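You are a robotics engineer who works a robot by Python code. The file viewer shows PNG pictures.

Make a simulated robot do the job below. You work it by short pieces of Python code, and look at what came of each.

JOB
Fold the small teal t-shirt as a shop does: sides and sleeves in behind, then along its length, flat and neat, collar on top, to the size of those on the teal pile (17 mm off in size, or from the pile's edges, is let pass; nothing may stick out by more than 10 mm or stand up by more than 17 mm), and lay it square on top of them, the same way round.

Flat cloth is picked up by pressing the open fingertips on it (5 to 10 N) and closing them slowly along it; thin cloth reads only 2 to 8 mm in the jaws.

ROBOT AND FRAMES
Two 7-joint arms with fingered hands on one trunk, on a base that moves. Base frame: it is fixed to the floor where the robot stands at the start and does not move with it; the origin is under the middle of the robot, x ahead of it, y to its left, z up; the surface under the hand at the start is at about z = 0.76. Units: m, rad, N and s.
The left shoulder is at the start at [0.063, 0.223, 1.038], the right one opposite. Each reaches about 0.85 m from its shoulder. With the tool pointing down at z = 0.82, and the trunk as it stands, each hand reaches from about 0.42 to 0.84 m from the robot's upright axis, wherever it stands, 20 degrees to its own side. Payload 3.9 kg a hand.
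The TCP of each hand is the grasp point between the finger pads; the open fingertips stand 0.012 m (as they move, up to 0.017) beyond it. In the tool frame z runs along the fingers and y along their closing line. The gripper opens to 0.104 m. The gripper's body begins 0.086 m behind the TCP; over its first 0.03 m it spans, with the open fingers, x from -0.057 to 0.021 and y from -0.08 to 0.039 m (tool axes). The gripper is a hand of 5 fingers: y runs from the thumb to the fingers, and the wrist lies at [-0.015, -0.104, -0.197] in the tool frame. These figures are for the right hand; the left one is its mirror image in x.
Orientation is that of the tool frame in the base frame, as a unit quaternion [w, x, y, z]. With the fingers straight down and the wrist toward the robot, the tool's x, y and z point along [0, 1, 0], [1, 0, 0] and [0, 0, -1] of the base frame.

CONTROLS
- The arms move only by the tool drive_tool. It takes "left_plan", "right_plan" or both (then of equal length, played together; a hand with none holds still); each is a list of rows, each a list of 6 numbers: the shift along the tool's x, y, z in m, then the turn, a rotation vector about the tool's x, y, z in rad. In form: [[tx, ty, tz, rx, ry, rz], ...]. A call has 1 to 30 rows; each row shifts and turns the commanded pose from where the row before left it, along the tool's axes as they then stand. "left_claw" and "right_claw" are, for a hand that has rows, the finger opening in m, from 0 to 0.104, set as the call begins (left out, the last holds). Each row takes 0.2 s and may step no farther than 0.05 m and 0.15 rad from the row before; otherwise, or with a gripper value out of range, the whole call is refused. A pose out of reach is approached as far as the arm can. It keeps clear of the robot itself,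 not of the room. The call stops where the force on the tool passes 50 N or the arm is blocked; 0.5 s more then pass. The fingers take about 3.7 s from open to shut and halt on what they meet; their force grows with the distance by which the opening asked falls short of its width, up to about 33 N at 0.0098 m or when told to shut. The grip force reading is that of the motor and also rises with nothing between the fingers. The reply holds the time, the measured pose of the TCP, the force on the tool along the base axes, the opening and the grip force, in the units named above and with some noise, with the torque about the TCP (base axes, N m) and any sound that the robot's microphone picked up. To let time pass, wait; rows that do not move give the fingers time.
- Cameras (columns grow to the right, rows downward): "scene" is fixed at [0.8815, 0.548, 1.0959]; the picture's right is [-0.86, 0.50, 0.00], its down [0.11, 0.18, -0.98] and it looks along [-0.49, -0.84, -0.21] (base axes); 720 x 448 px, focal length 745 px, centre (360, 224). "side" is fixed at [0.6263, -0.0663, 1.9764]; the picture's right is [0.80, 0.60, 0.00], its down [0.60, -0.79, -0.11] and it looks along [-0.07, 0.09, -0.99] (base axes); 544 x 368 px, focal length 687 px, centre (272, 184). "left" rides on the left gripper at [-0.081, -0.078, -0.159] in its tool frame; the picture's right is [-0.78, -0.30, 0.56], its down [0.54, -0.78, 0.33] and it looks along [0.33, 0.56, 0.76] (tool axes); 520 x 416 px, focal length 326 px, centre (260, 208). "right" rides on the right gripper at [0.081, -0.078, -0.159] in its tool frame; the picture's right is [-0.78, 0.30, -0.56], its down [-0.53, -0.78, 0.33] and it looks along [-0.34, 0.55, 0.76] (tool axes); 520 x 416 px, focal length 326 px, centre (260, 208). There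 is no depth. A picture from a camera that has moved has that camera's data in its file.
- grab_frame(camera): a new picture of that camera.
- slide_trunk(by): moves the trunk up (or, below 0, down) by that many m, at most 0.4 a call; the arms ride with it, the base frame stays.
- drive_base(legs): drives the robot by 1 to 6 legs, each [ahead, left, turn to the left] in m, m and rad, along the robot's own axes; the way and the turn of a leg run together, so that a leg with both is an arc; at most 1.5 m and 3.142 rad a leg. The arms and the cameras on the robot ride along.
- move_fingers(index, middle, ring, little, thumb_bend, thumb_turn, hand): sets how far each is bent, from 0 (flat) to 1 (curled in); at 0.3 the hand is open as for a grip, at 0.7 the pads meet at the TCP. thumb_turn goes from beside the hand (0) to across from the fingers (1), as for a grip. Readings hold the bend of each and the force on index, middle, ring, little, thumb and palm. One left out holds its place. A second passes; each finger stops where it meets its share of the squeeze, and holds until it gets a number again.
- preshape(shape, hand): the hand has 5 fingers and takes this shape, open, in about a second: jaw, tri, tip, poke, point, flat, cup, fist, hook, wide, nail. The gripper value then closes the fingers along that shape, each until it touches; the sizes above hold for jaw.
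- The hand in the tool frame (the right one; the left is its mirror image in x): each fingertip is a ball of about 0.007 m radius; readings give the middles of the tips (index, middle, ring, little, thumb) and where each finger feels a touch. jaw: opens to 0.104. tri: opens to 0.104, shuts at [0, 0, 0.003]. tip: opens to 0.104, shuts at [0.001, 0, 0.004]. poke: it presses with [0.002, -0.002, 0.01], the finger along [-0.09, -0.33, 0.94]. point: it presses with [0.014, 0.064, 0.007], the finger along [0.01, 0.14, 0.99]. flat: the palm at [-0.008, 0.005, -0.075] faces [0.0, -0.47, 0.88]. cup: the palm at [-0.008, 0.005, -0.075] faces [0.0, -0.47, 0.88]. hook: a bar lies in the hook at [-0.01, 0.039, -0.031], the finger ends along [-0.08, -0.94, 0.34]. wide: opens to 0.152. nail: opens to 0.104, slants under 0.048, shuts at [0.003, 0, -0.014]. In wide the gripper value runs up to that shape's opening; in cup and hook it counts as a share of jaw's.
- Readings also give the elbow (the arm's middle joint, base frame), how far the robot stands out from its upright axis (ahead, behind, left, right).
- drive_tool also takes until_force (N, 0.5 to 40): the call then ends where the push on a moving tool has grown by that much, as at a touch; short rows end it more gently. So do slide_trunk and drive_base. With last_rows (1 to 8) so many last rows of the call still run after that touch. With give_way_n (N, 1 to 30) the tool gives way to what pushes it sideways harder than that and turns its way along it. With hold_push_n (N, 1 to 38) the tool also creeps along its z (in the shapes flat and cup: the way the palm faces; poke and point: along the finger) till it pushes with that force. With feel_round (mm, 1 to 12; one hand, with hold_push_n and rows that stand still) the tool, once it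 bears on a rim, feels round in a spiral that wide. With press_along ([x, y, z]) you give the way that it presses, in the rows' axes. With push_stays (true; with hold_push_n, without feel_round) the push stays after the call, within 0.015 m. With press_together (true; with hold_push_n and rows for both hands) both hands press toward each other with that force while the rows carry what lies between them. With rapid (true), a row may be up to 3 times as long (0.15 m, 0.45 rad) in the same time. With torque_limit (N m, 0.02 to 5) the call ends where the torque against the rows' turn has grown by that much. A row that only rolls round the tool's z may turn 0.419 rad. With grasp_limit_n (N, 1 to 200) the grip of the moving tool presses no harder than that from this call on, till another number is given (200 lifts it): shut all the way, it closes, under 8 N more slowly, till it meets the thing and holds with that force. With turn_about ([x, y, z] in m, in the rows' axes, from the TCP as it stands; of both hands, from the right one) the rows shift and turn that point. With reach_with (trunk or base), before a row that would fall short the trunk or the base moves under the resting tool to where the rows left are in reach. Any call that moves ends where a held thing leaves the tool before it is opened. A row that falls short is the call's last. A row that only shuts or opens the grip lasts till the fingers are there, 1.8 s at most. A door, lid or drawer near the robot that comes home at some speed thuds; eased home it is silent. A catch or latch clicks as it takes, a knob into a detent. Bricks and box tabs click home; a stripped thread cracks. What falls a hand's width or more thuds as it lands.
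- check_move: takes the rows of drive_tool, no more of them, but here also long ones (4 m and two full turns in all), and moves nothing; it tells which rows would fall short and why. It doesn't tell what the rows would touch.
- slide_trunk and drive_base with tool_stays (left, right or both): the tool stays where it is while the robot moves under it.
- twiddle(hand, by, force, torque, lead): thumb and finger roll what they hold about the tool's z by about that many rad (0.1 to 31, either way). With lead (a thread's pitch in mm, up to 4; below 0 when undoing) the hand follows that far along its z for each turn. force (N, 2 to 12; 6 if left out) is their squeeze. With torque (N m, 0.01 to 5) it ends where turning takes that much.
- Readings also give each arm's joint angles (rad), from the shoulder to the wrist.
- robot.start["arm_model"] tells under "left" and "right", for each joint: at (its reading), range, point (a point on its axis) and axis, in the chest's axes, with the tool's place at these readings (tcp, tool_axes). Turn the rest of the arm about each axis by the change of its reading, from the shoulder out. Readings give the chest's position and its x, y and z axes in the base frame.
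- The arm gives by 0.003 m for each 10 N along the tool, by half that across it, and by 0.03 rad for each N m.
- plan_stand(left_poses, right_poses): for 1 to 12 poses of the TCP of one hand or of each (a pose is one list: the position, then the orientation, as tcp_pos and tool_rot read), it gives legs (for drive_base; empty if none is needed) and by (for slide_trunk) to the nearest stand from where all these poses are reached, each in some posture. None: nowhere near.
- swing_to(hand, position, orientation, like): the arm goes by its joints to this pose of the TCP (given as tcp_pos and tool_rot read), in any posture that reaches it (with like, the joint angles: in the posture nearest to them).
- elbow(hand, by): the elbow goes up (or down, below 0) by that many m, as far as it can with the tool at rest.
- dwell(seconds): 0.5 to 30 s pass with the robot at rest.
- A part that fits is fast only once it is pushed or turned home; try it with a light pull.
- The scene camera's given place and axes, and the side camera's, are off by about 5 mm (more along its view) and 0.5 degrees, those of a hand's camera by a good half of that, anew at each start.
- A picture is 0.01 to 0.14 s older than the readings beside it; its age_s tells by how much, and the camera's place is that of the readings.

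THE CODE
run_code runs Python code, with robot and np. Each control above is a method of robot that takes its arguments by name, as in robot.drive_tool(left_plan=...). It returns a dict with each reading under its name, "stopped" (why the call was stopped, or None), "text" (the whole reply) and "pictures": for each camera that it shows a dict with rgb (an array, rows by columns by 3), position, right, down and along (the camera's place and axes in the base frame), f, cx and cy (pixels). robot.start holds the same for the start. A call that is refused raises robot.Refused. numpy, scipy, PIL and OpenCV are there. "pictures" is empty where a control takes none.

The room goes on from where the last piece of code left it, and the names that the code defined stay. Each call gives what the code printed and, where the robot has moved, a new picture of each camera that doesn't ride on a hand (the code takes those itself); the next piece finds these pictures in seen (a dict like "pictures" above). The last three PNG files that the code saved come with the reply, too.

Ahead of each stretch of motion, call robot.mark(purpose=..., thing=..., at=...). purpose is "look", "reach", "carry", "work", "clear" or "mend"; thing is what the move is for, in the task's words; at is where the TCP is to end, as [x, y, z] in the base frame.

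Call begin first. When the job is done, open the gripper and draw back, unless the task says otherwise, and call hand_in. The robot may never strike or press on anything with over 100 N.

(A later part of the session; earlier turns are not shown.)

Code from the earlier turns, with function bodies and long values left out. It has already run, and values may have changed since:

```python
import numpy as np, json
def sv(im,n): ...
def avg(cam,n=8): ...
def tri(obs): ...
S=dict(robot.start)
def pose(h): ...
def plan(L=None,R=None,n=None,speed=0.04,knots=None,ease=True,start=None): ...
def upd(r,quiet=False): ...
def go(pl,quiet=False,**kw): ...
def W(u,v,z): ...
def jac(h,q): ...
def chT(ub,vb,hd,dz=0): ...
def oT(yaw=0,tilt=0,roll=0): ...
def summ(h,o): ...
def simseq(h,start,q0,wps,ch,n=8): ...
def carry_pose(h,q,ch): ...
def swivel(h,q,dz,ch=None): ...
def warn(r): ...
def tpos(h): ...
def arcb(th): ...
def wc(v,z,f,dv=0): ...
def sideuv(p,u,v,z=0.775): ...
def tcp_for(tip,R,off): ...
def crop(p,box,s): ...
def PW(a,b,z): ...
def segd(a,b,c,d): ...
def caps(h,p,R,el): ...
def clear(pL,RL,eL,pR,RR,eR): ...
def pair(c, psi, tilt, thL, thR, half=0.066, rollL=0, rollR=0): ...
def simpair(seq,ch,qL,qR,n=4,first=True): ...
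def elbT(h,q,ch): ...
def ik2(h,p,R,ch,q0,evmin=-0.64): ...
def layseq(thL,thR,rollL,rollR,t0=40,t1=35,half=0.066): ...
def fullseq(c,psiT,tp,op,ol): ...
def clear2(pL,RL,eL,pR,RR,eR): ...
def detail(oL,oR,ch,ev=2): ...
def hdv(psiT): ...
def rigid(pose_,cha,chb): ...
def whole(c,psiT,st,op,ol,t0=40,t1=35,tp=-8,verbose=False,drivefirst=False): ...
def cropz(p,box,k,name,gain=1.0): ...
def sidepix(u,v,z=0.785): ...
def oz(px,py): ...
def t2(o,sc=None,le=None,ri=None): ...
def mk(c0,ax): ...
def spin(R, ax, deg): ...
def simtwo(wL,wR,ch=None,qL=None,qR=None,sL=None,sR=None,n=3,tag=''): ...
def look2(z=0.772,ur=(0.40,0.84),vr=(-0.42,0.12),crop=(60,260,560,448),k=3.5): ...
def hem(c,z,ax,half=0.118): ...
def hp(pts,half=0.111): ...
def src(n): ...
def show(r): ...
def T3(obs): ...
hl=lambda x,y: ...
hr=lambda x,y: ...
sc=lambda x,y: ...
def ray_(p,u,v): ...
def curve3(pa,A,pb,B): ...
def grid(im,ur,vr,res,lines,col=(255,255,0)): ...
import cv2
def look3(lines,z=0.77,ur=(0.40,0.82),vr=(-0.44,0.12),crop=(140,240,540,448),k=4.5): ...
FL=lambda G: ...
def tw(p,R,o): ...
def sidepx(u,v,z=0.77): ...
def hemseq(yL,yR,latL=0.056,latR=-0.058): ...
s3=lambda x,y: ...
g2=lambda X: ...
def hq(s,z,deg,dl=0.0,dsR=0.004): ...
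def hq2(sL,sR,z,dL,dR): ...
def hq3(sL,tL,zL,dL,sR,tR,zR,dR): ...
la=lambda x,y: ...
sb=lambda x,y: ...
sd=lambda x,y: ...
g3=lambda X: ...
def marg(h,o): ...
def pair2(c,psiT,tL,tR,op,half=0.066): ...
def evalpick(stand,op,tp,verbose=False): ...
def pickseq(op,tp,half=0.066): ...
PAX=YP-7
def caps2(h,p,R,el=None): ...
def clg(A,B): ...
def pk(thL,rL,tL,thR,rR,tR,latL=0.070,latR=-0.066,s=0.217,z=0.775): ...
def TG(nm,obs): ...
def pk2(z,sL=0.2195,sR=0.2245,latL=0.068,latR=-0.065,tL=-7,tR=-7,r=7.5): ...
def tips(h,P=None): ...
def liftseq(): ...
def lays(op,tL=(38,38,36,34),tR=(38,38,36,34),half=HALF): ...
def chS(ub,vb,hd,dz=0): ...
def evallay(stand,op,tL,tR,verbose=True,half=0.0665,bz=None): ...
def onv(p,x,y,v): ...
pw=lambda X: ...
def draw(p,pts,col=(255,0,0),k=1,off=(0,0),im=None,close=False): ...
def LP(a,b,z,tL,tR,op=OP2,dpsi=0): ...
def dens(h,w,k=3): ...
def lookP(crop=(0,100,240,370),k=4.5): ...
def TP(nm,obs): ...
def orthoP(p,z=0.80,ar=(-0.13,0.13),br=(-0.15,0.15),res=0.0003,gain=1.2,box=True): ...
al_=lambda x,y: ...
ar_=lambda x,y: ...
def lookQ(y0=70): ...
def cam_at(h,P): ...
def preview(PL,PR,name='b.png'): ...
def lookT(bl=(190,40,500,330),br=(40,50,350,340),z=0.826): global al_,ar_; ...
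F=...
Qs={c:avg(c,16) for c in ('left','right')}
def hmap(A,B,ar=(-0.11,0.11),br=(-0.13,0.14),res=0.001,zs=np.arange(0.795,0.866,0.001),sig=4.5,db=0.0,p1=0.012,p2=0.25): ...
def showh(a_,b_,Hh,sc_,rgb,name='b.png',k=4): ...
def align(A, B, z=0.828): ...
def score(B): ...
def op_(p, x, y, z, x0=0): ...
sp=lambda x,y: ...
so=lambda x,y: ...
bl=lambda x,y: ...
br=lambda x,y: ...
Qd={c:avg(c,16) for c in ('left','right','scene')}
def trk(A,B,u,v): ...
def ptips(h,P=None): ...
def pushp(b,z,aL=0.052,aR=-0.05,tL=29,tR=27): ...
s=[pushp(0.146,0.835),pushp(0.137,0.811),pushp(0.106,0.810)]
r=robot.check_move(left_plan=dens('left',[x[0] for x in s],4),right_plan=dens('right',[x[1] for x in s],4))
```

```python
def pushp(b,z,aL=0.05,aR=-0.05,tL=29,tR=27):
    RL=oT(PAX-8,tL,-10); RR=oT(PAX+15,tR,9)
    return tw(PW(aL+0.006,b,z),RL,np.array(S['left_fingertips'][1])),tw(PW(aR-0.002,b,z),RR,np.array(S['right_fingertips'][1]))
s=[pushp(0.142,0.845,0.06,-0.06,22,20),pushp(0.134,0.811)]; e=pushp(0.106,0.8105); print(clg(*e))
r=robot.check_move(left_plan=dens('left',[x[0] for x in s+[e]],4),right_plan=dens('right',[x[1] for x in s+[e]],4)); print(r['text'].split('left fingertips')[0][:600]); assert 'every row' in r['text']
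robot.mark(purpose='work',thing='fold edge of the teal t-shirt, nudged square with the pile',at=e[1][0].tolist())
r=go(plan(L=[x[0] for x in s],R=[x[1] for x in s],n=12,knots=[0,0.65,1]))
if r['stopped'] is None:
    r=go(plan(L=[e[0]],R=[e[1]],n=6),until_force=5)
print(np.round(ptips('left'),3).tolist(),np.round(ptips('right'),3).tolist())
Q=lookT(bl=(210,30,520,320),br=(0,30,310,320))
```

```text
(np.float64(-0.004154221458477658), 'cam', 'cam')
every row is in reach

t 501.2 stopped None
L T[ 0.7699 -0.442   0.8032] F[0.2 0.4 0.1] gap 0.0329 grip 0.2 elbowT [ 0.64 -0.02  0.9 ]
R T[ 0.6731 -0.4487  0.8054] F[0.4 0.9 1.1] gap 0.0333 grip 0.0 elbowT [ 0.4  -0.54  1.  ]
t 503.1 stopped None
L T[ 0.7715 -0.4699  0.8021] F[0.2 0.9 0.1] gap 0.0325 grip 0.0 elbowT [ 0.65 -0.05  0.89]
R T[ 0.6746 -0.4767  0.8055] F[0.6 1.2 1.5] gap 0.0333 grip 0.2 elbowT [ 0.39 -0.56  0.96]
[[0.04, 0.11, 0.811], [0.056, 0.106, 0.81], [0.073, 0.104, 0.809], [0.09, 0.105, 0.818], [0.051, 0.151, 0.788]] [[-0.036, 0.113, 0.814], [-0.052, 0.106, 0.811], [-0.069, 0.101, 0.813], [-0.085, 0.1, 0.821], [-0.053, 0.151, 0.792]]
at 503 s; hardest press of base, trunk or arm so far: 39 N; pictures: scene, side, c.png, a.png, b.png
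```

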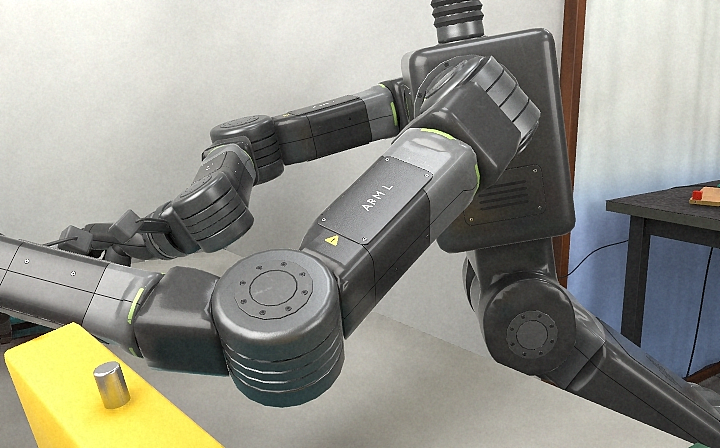

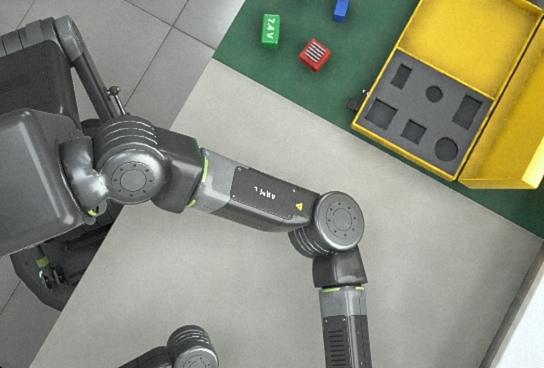

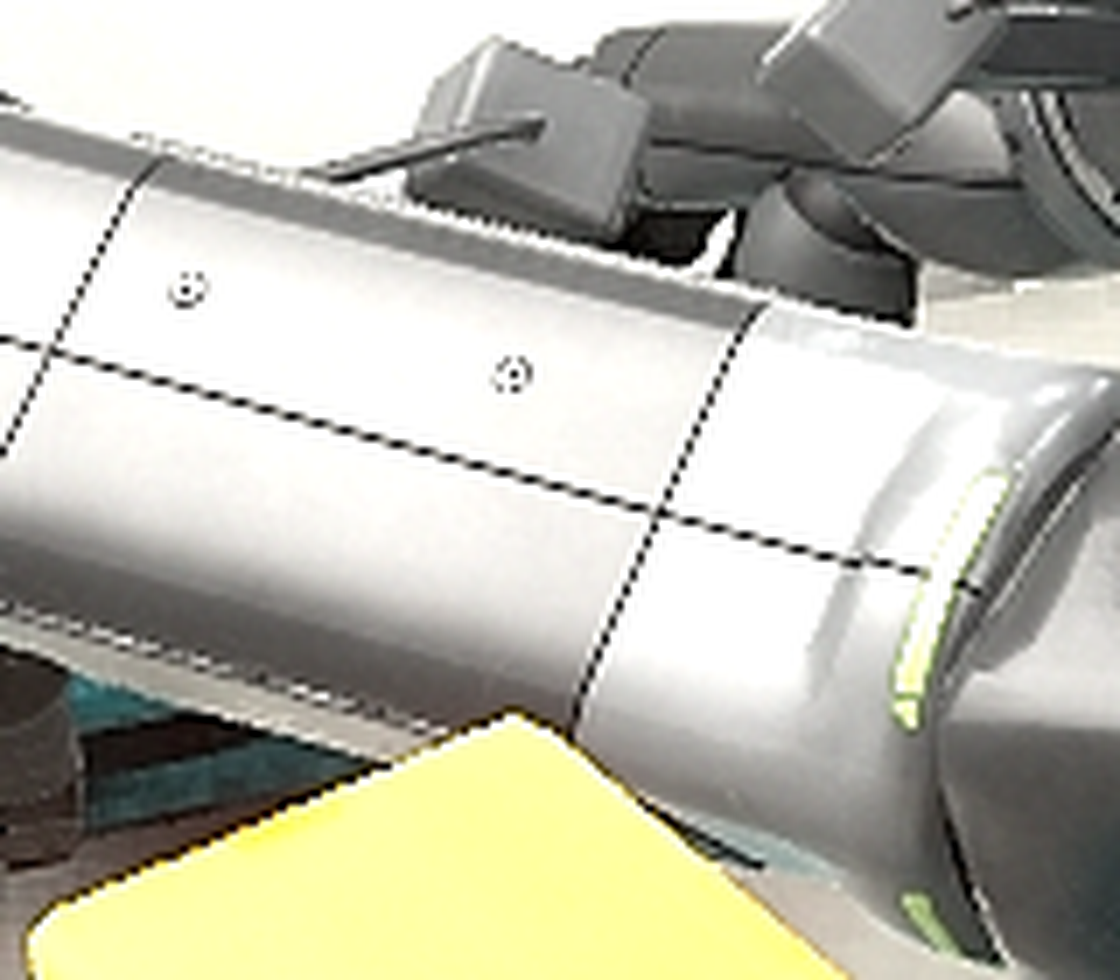

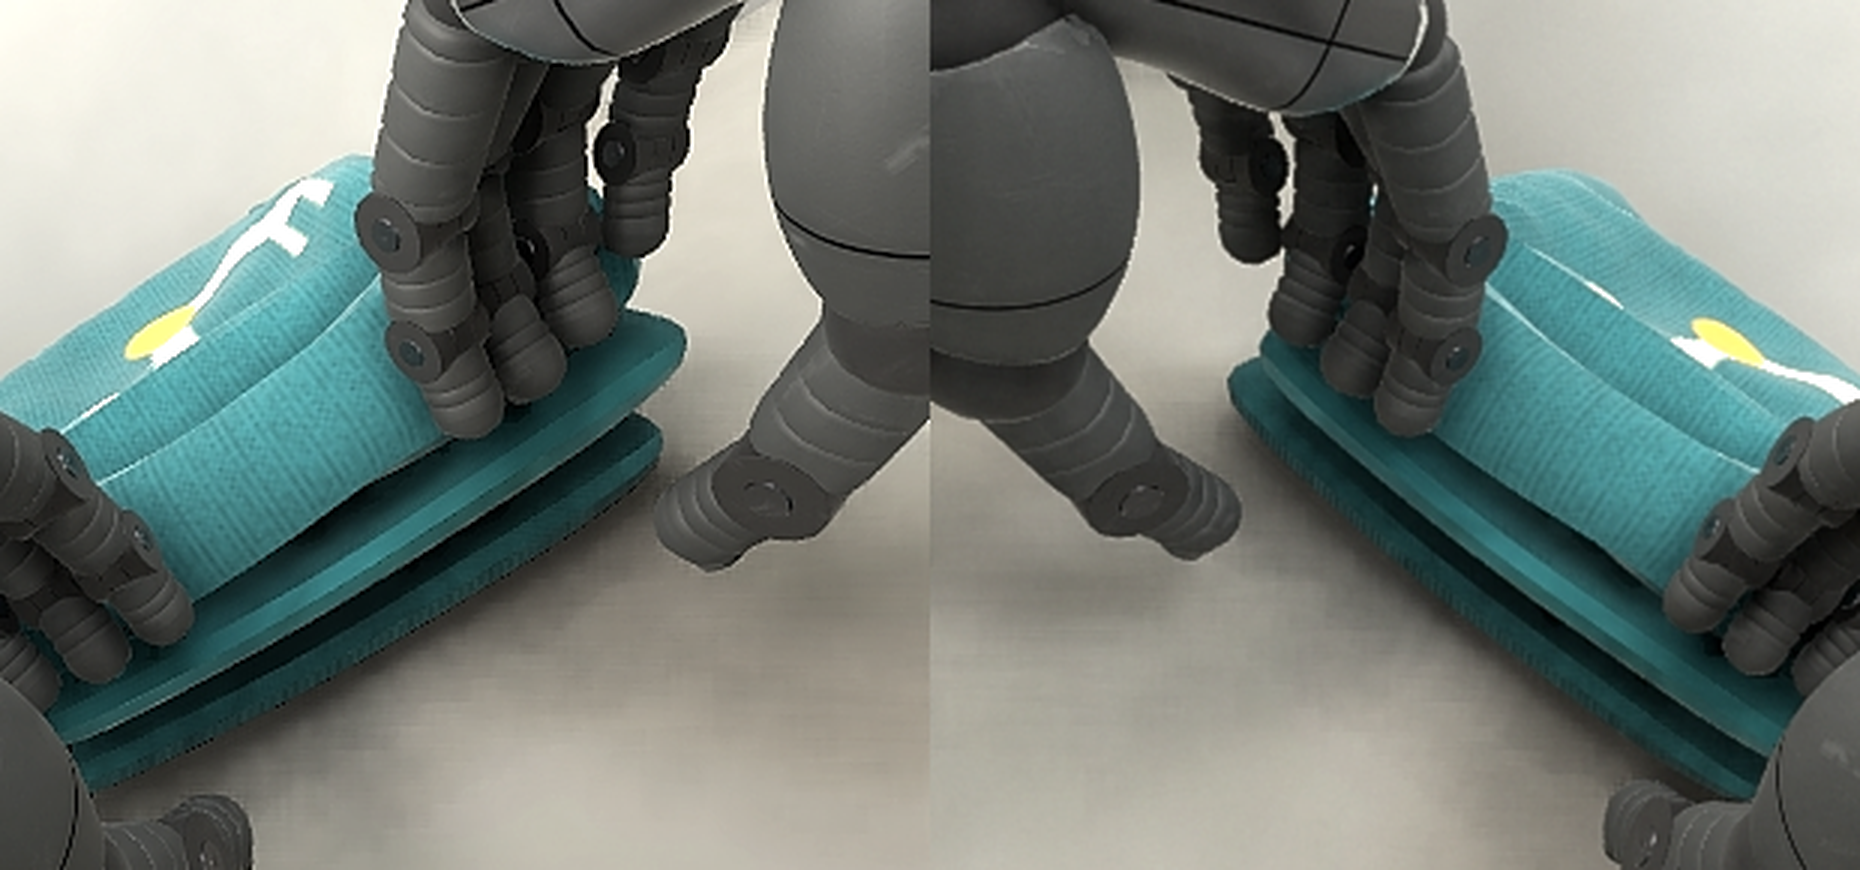

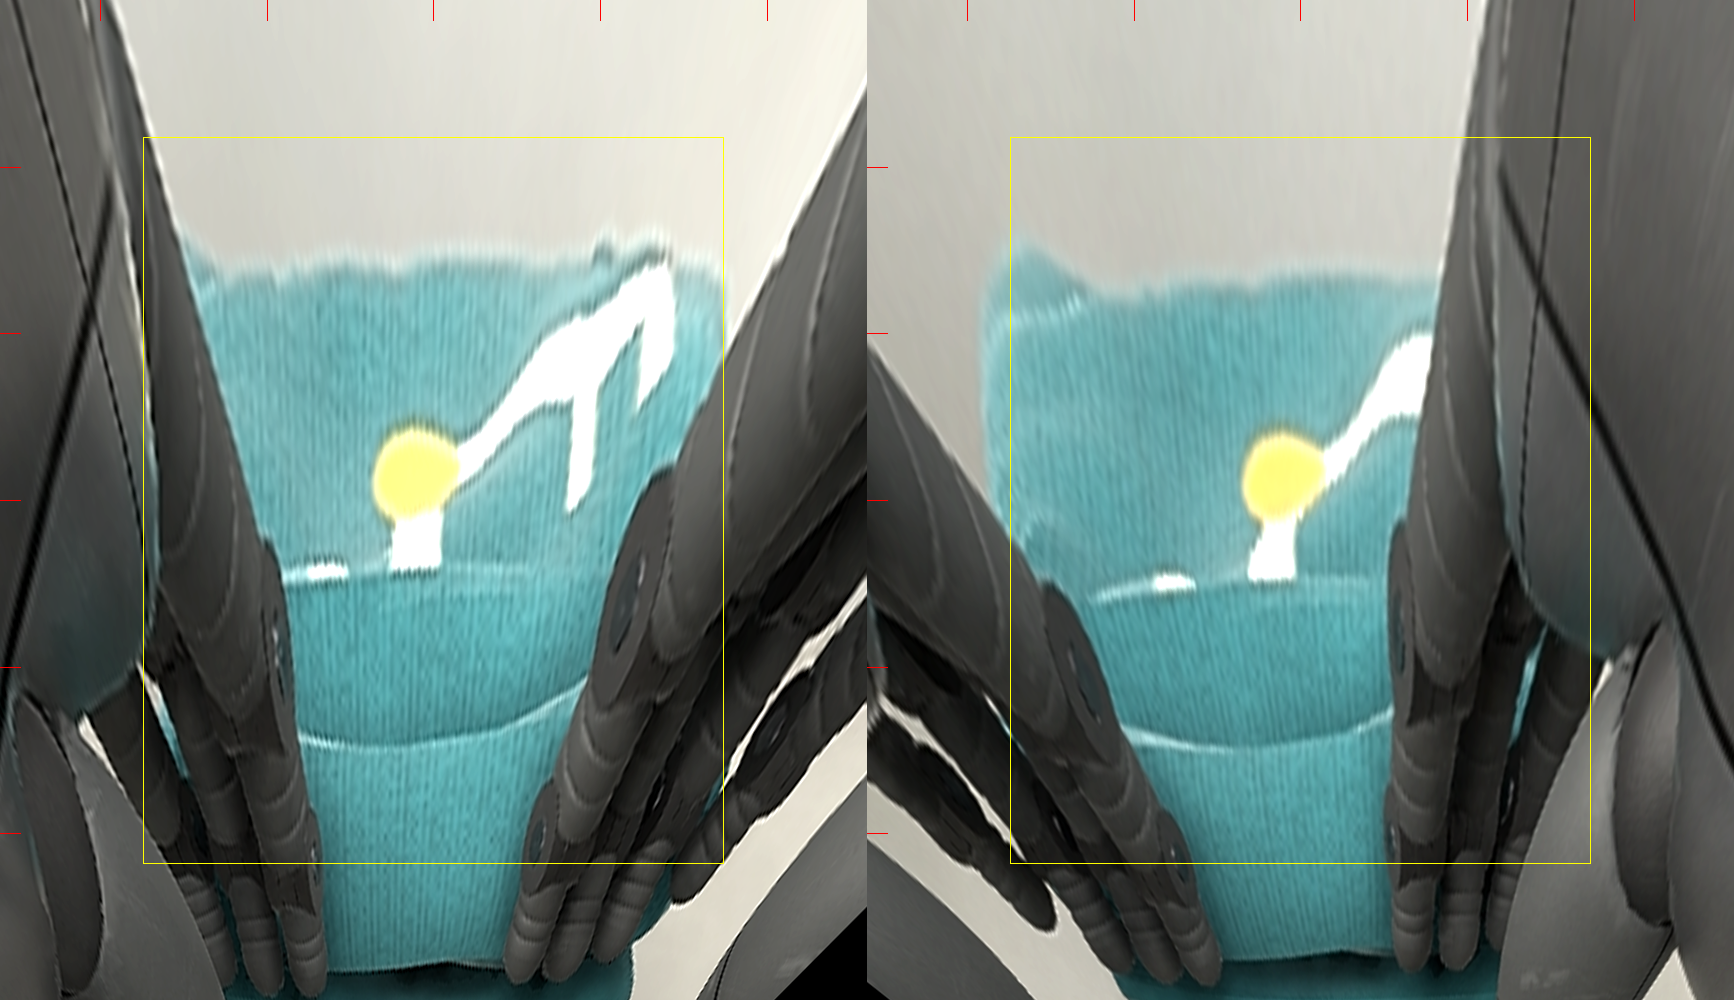

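```python
def wipep(b,z,aL=0.052,aR=-0.050,tL=3,tR=3,yL=-6,yR=24,rL=9,rR=9):
    RL=oT(PAX+yL,tL,-rL); RR=oT(PAX+yR,tR,rR)
    return tw(PW(aL,b,z),RL,np.array(S['left_fingertips'][1])),tw(PW(aR,b,z),RR,np.array(S['right_fingertips'][1]))
for kw in [dict(),dict(aL=0.056,aR=-0.052,yL=-10,yR=22,rL=12,rR=12),dict(aL=0.058,aR=-0.054,yL=-12,yR=20,rL=13,rR=13,tL=1,tR=2)]:
    A,B=wipep(0.04,0.821,**kw); print(kw,clg(A,B)); print(np.round(ptips('left',A),3).tolist()); print(np.round(ptips('right',B),3).tolist())
    s=[pushp(0.132,0.813),pushp(0.128,0.86,0.056,-0.056,20,18),wipep(0.04,0.868,**kw),(A,B),wipep(0.062,0.821,**kw)]
    simtwo([x[0] for x in s],[x[1] for x in s],n=3)
    r=robot.check_move(left_plan=dens('left',[x[0] for x in s],4),right_plan=dens('right',[x[1] for x in s],4)); print(r['text'].split('left fingertips')[0][:600])
```

```text
{} (np.float64(-0.020940654864304575), 'cam', 'cam')
[[0.036, 0.043, 0.822], [0.052, 0.04, 0.821], [0.069, 0.039, 0.821], [0.086, 0.036, 0.831], [0.047, 0.09, 0.82]]
[[-0.034, 0.048, 0.825], [-0.05, 0.04, 0.821], [-0.065, 0.032, 0.823], [-0.08, 0.025, 0.832], [-0.059, 0.088, 0.822]]
 cl -0.021 cam cam at 14 
     l err 0.000 minmargin j6 0.73 q4min 1.16 elb zmin 0.892 (u 0.65) v[-0.16,-0.03] [ 1.4  0.6 -1.   1.2  1.6 -1.2 -0.4] 
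     r err 0.000 minmargin j6 0.00 q4min 1.31 elb zmin 0.963 (u 0.39) v[-0.66,-0.54] [ 1.6 -0.  -1.5  1.5  0.7 -1.7  1.9]
every row is in reach

{'aL': 0.056, 'aR': -0.052, 'yL': -10, 'yR': 22, 'rL': 12, 'rR': 12} (np.float64(0.0055353369508397525), 'cam', 'cam')
[[0.04, 0.044, 0.823], [0.056, 0.04, 0.821], [0.073, 0.038, 0.82], [0.09, 0.034, 0.829], [0.054, 0.09, 0.82]]
[[-0.036, 0.047, 0.826], [-0.052, 0.04, 0.821], [-0.068, 0.032, 0.822], [-0.083, 0.026, 0.83], [-0.06, 0.088, 0.822]]
 cl -0.004 cam cam at 2 
     l err 0.000 minmargin j6 0.65 q4min 1.00 elb zmin 0.892 (u 0.65) v[-0.18,-0.03] [ 1.4  0.6 -1.   1.1  1.7 -1.3 -0.6] 
     r err 0.000 minmargin j6 0.00 q4min 1.31 elb zmin 0.963 (u 0.39) v[-0.66,-0.54] [ 1.6 -0.  -1.5  1.5  0.7 -1.7  1.9]
every row is in reach

{'aL': 0.058, 'aR': -0.054, 'yL': -12, 'yR': 20, 'rL': 13, 'rR': 13, 'tL': 1, 'tR': 2} (np.float64(0.013161247975678924), 'cam', 'cam')
[[0.042, 0.045, 0.824], [0.058, 0.04, 0.821], [0.075, 0.037, 0.82], [0.092, 0.032, 0.829], [0.058, 0.09, 0.822]]
[[-0.038, 0.046, 0.826], [-0.054, 0.04, 0.821], [-0.07, 0.033, 0.822], [-0.086, 0.027, 0.83], [-0.06, 0.089, 0.823]]
 cl -0.004 cam cam at 2 
     l err 0.000 minmargin j6 0.59 q4min 0.90 elb zmin 0.892 (u 0.65) v[-0.20,-0.03] [ 1.5  0.5 -1.   1.   1.7 -1.4 -0.6] 
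     r err 0.000 minmargin j6 0.00 q4min 1.31 elb zmin 0.963 (u 0.39) v[-0.66,-0.54] [ 1.6 -0.  -1.5  1.5  0.7 -1.7  2. ]
every row is in reach
at 503 s; hardest press of base, trunk or arm so far: 39 N; pictures: scene, side
```

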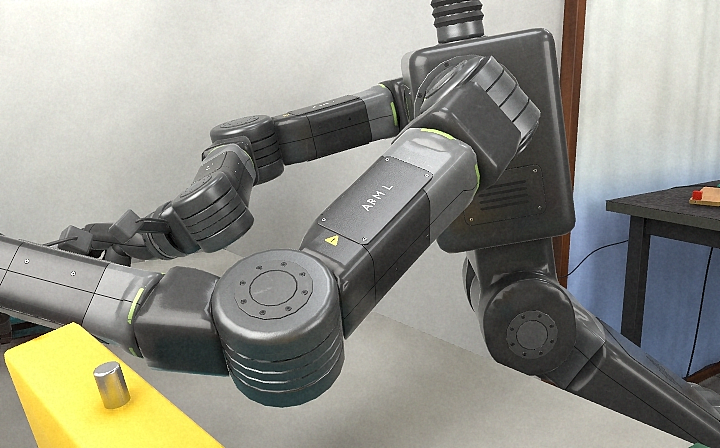

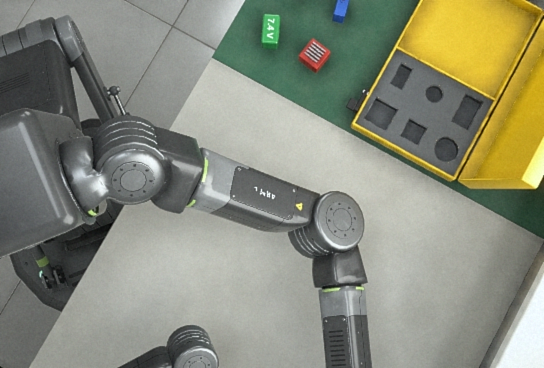

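```python
KW=dict(aL=0.056,aR=-0.052,yL=-10,yR=22,rL=12,rR=12)
s=[pushp(0.132,0.815,0.051,-0.051),pushp(0.122,0.872,0.058,-0.056,17,16),wipep(0.038,0.872,**KW)]
print([round(clg(*x)[0],3) for x in s])
pl=plan(L=[x[0] for x in s],R=[x[1] for x in s],n=15,knots=[0,0.25,0.6,1])
r=robot.check_move(**pl); assert 'every row' in r['text']
robot.mark(purpose='reach',thing='top of the teal t-shirt, to smooth it toward the fold',at=wipep(0.038,0.821,**KW)[1][0].tolist())
go(pl)
Q=lookT(bl=(210,30,520,380),br=(0,30,310,380),z=0.82)
```

```text
[np.float64(-0.002), np.float64(-0.0), np.float64(0.006)]
t 506.6 stopped None
L T[ 0.7782 -0.5359  0.8756] F[-0.1  0.7 -0.3] gap 0.0318 grip 0.1 elbowT [ 0.68 -0.18  0.99]
R T[ 0.6756 -0.5442  0.878 ] F[0.7 0.4 0.6] gap 0.0333 grip 0.1 elbowT [ 0.35 -0.67  1.05]
at 507 s; hardest press of base, trunk or arm so far: 39 N; pictures: scene, side, c.png, a.png, b.png
```

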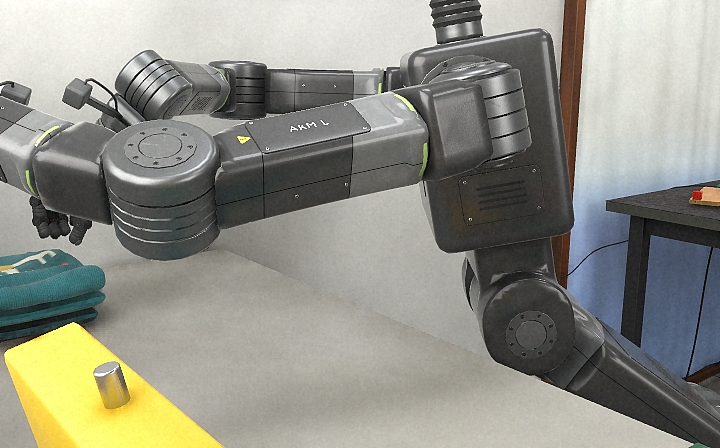

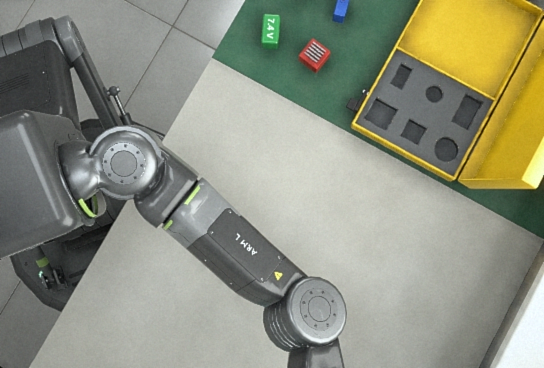

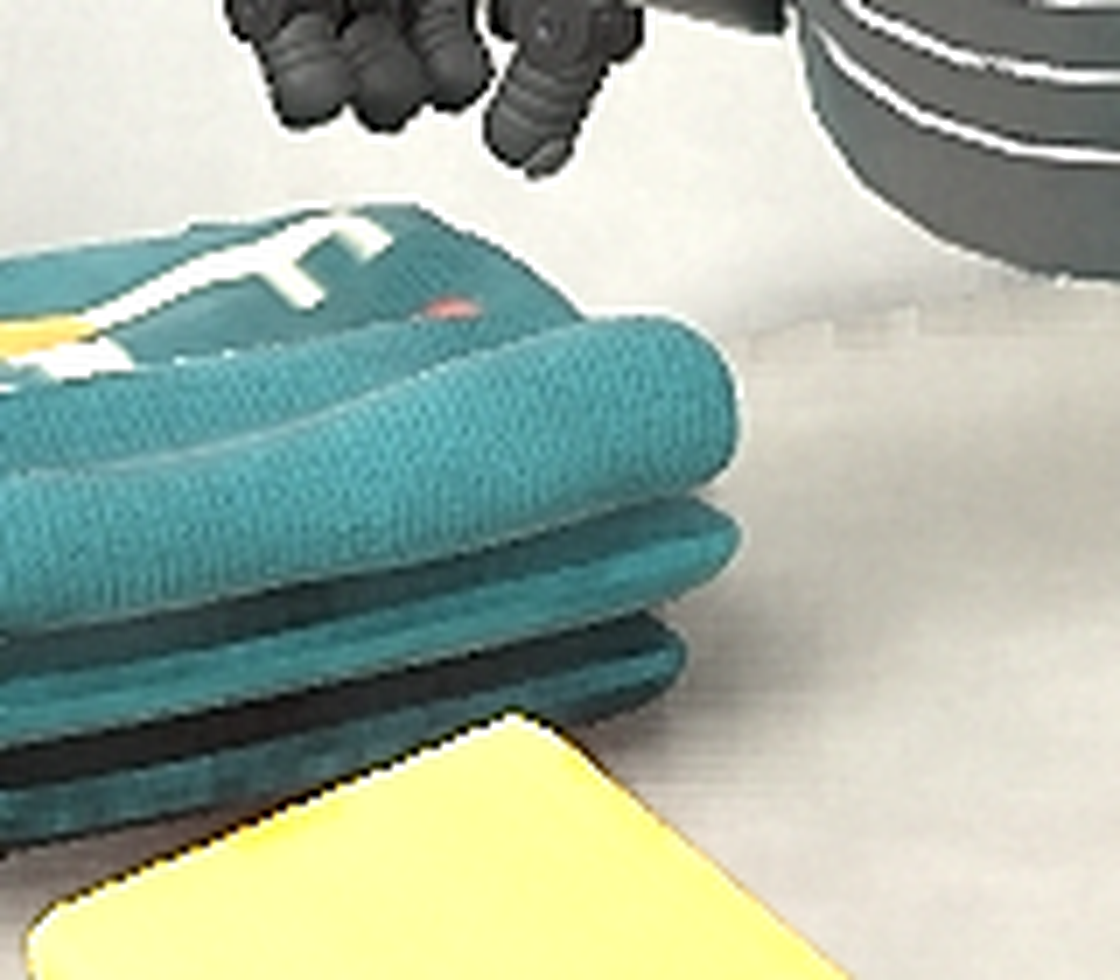

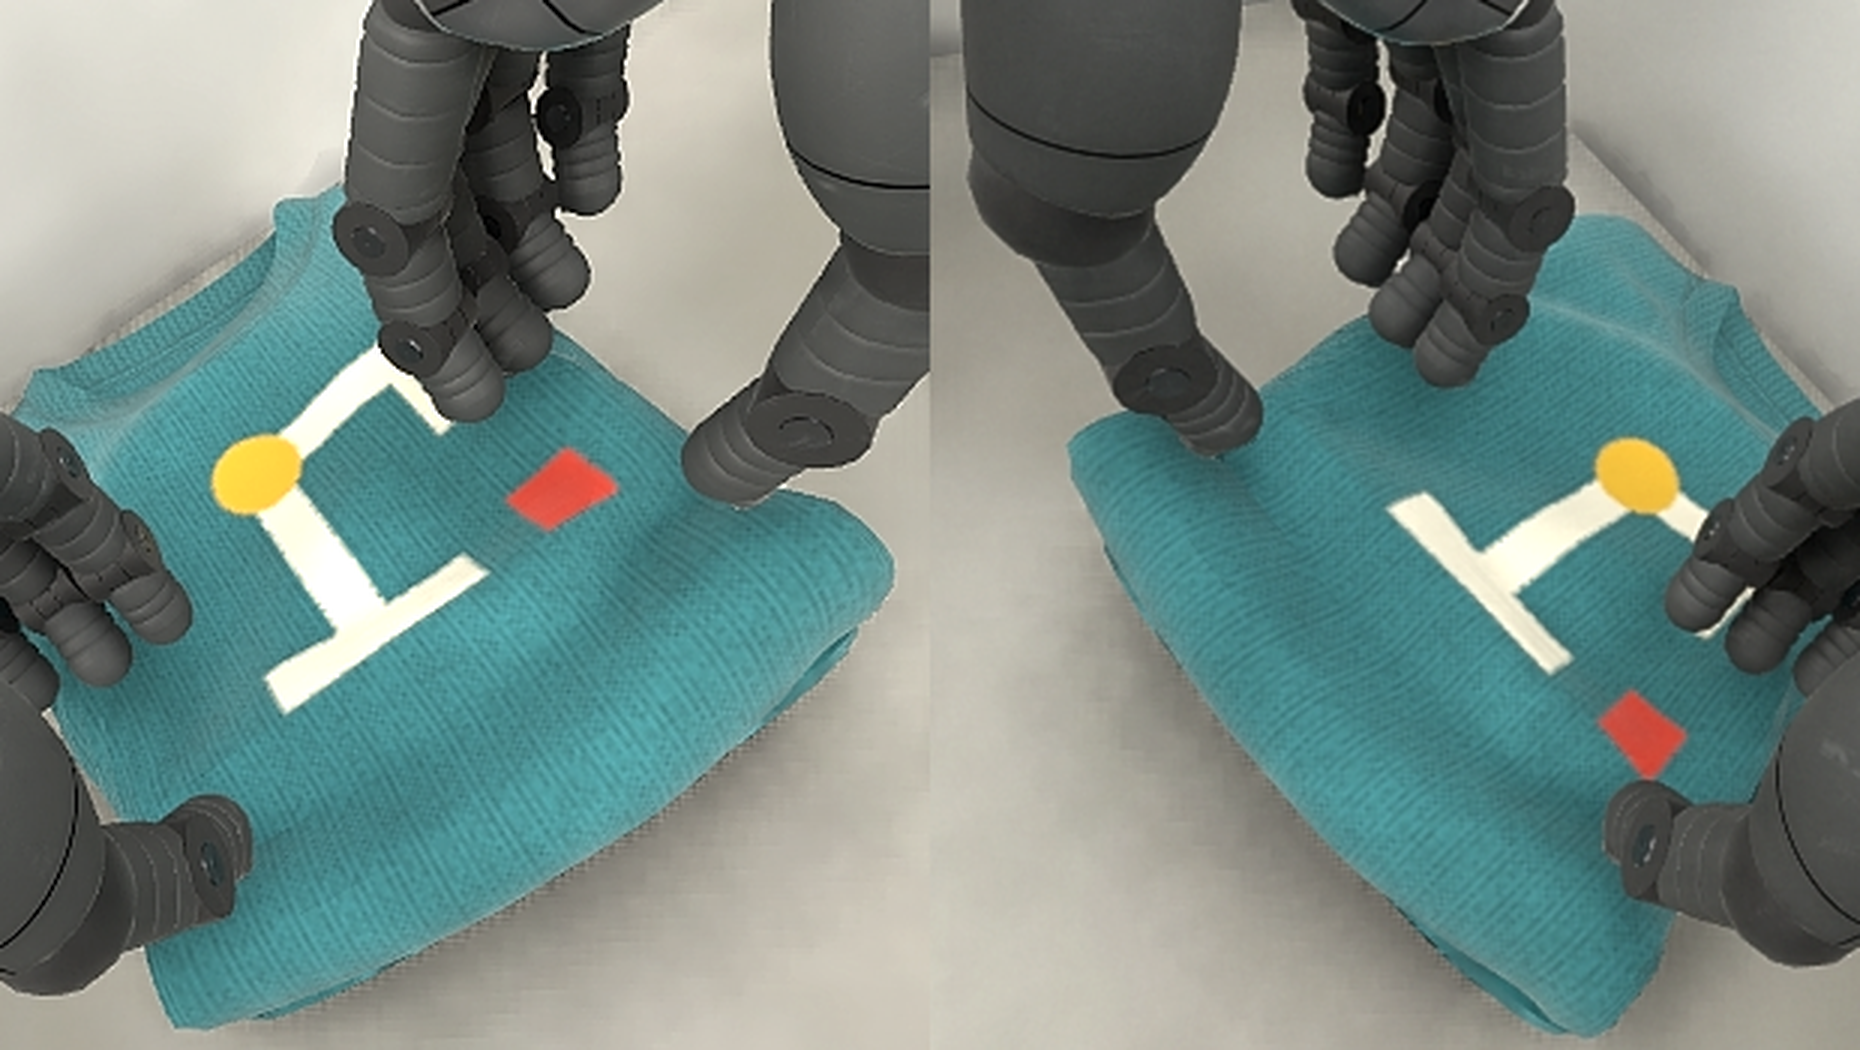

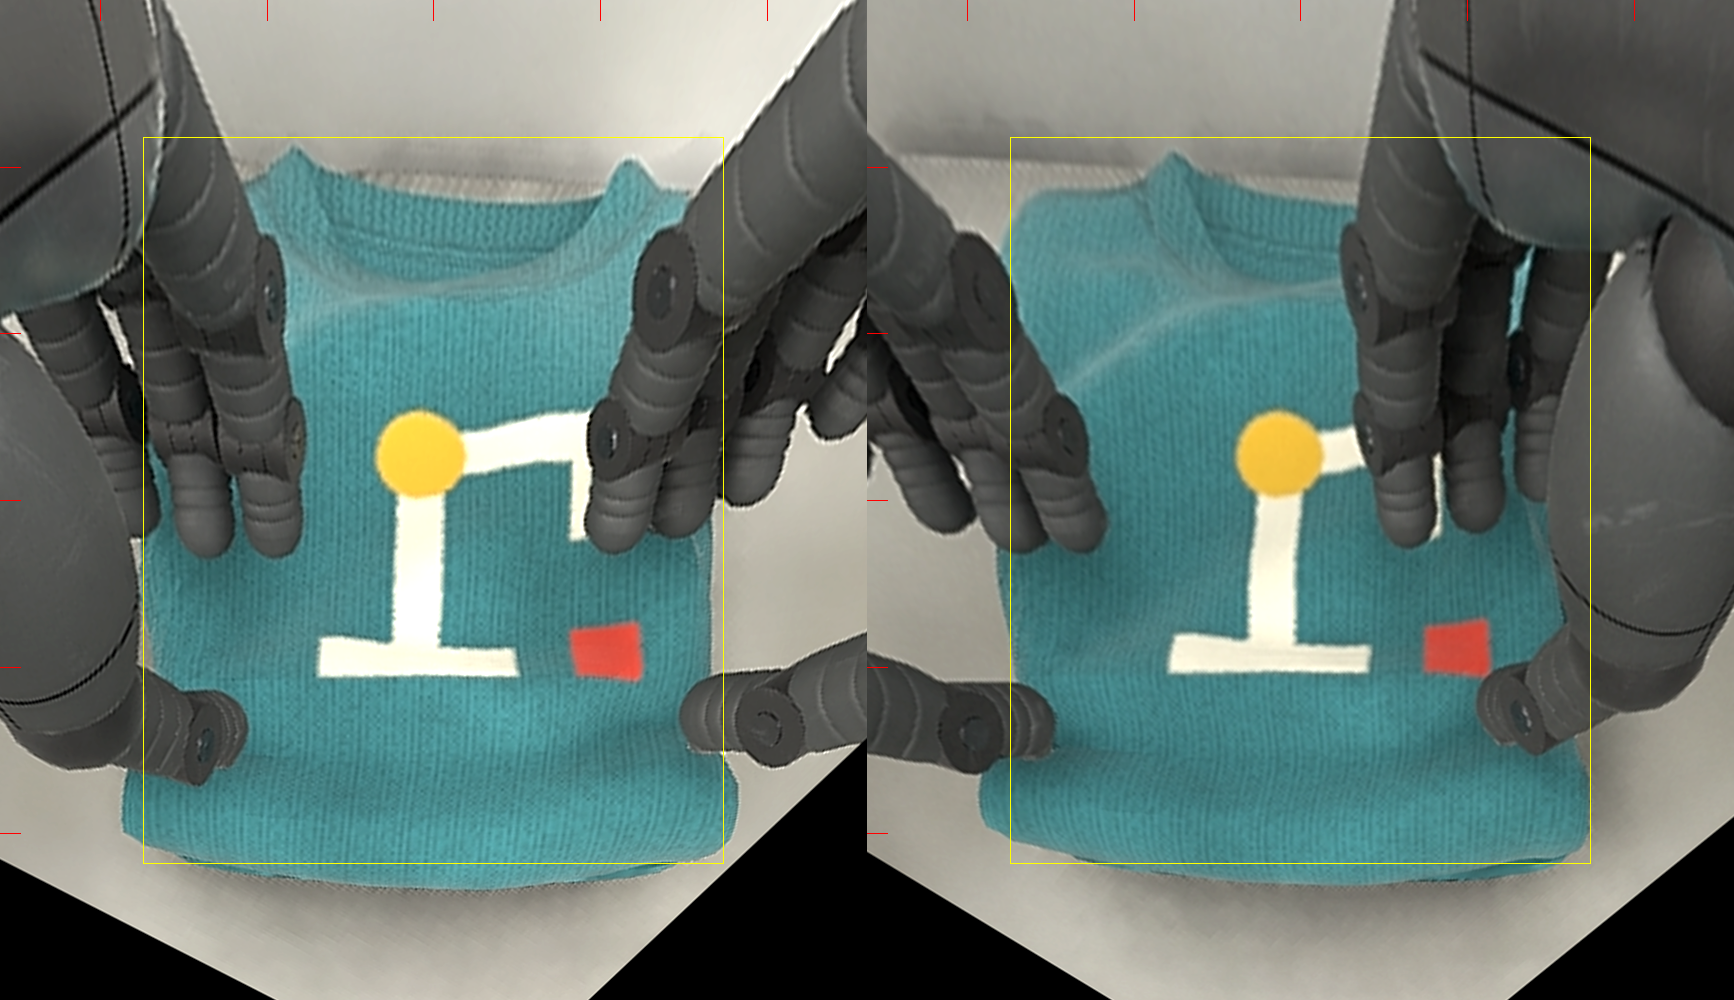

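```python
Qw0=Q
d0=wipep(0.036,0.824,**KW); d1=(wipep(0.058,0.822,**KW)[0],wipep(0.054,0.822,**KW)[1])
pl=plan(L=[d0[0]],R=[d0[1]],n=6); pl2=plan(L=[d1[0]],R=[d1[1]],n=6,start={'left':d0[0],'right':d0[1]})
pl={k:pl[k]+pl2[k] for k in pl}
r=robot.check_move(**pl); assert 'every row' in r['text']
robot.mark(purpose='work',thing='top of the teal t-shirt, smoothed toward the fold',at=d1[1][0].tolist())
go(pl)
print(np.round(ptips('left'),3).tolist(),np.round(ptips('right'),3).tolist())
Q=lookT(bl=(210,30,520,380),br=(0,30,310,380),z=0.82)
```

```text
t 509.5 stopped None
L T[ 0.776  -0.5196  0.8266] F[ 0.3 -0.3  0.7] gap 0.0329 grip 0.1 elbowT [ 0.68 -0.16  0.96]
R T[ 0.6756 -0.5296  0.8279] F[ 1.  -0.4  1. ] gap 0.0333 grip 0.1 elbowT [ 0.35 -0.66  1.02]
[[0.039, 0.059, 0.825], [0.056, 0.057, 0.822], [0.072, 0.053, 0.822], [0.089, 0.049, 0.831], [0.054, 0.105, 0.822]] [[-0.036, 0.06, 0.827], [-0.052, 0.053, 0.823], [-0.067, 0.045, 0.823], [-0.083, 0.039, 0.832], [-0.059, 0.101, 0.824]]
at 510 s; hardest press of base, trunk or arm so far: 39 N; pictures: scene, side, c.png, a.png, b.png
```

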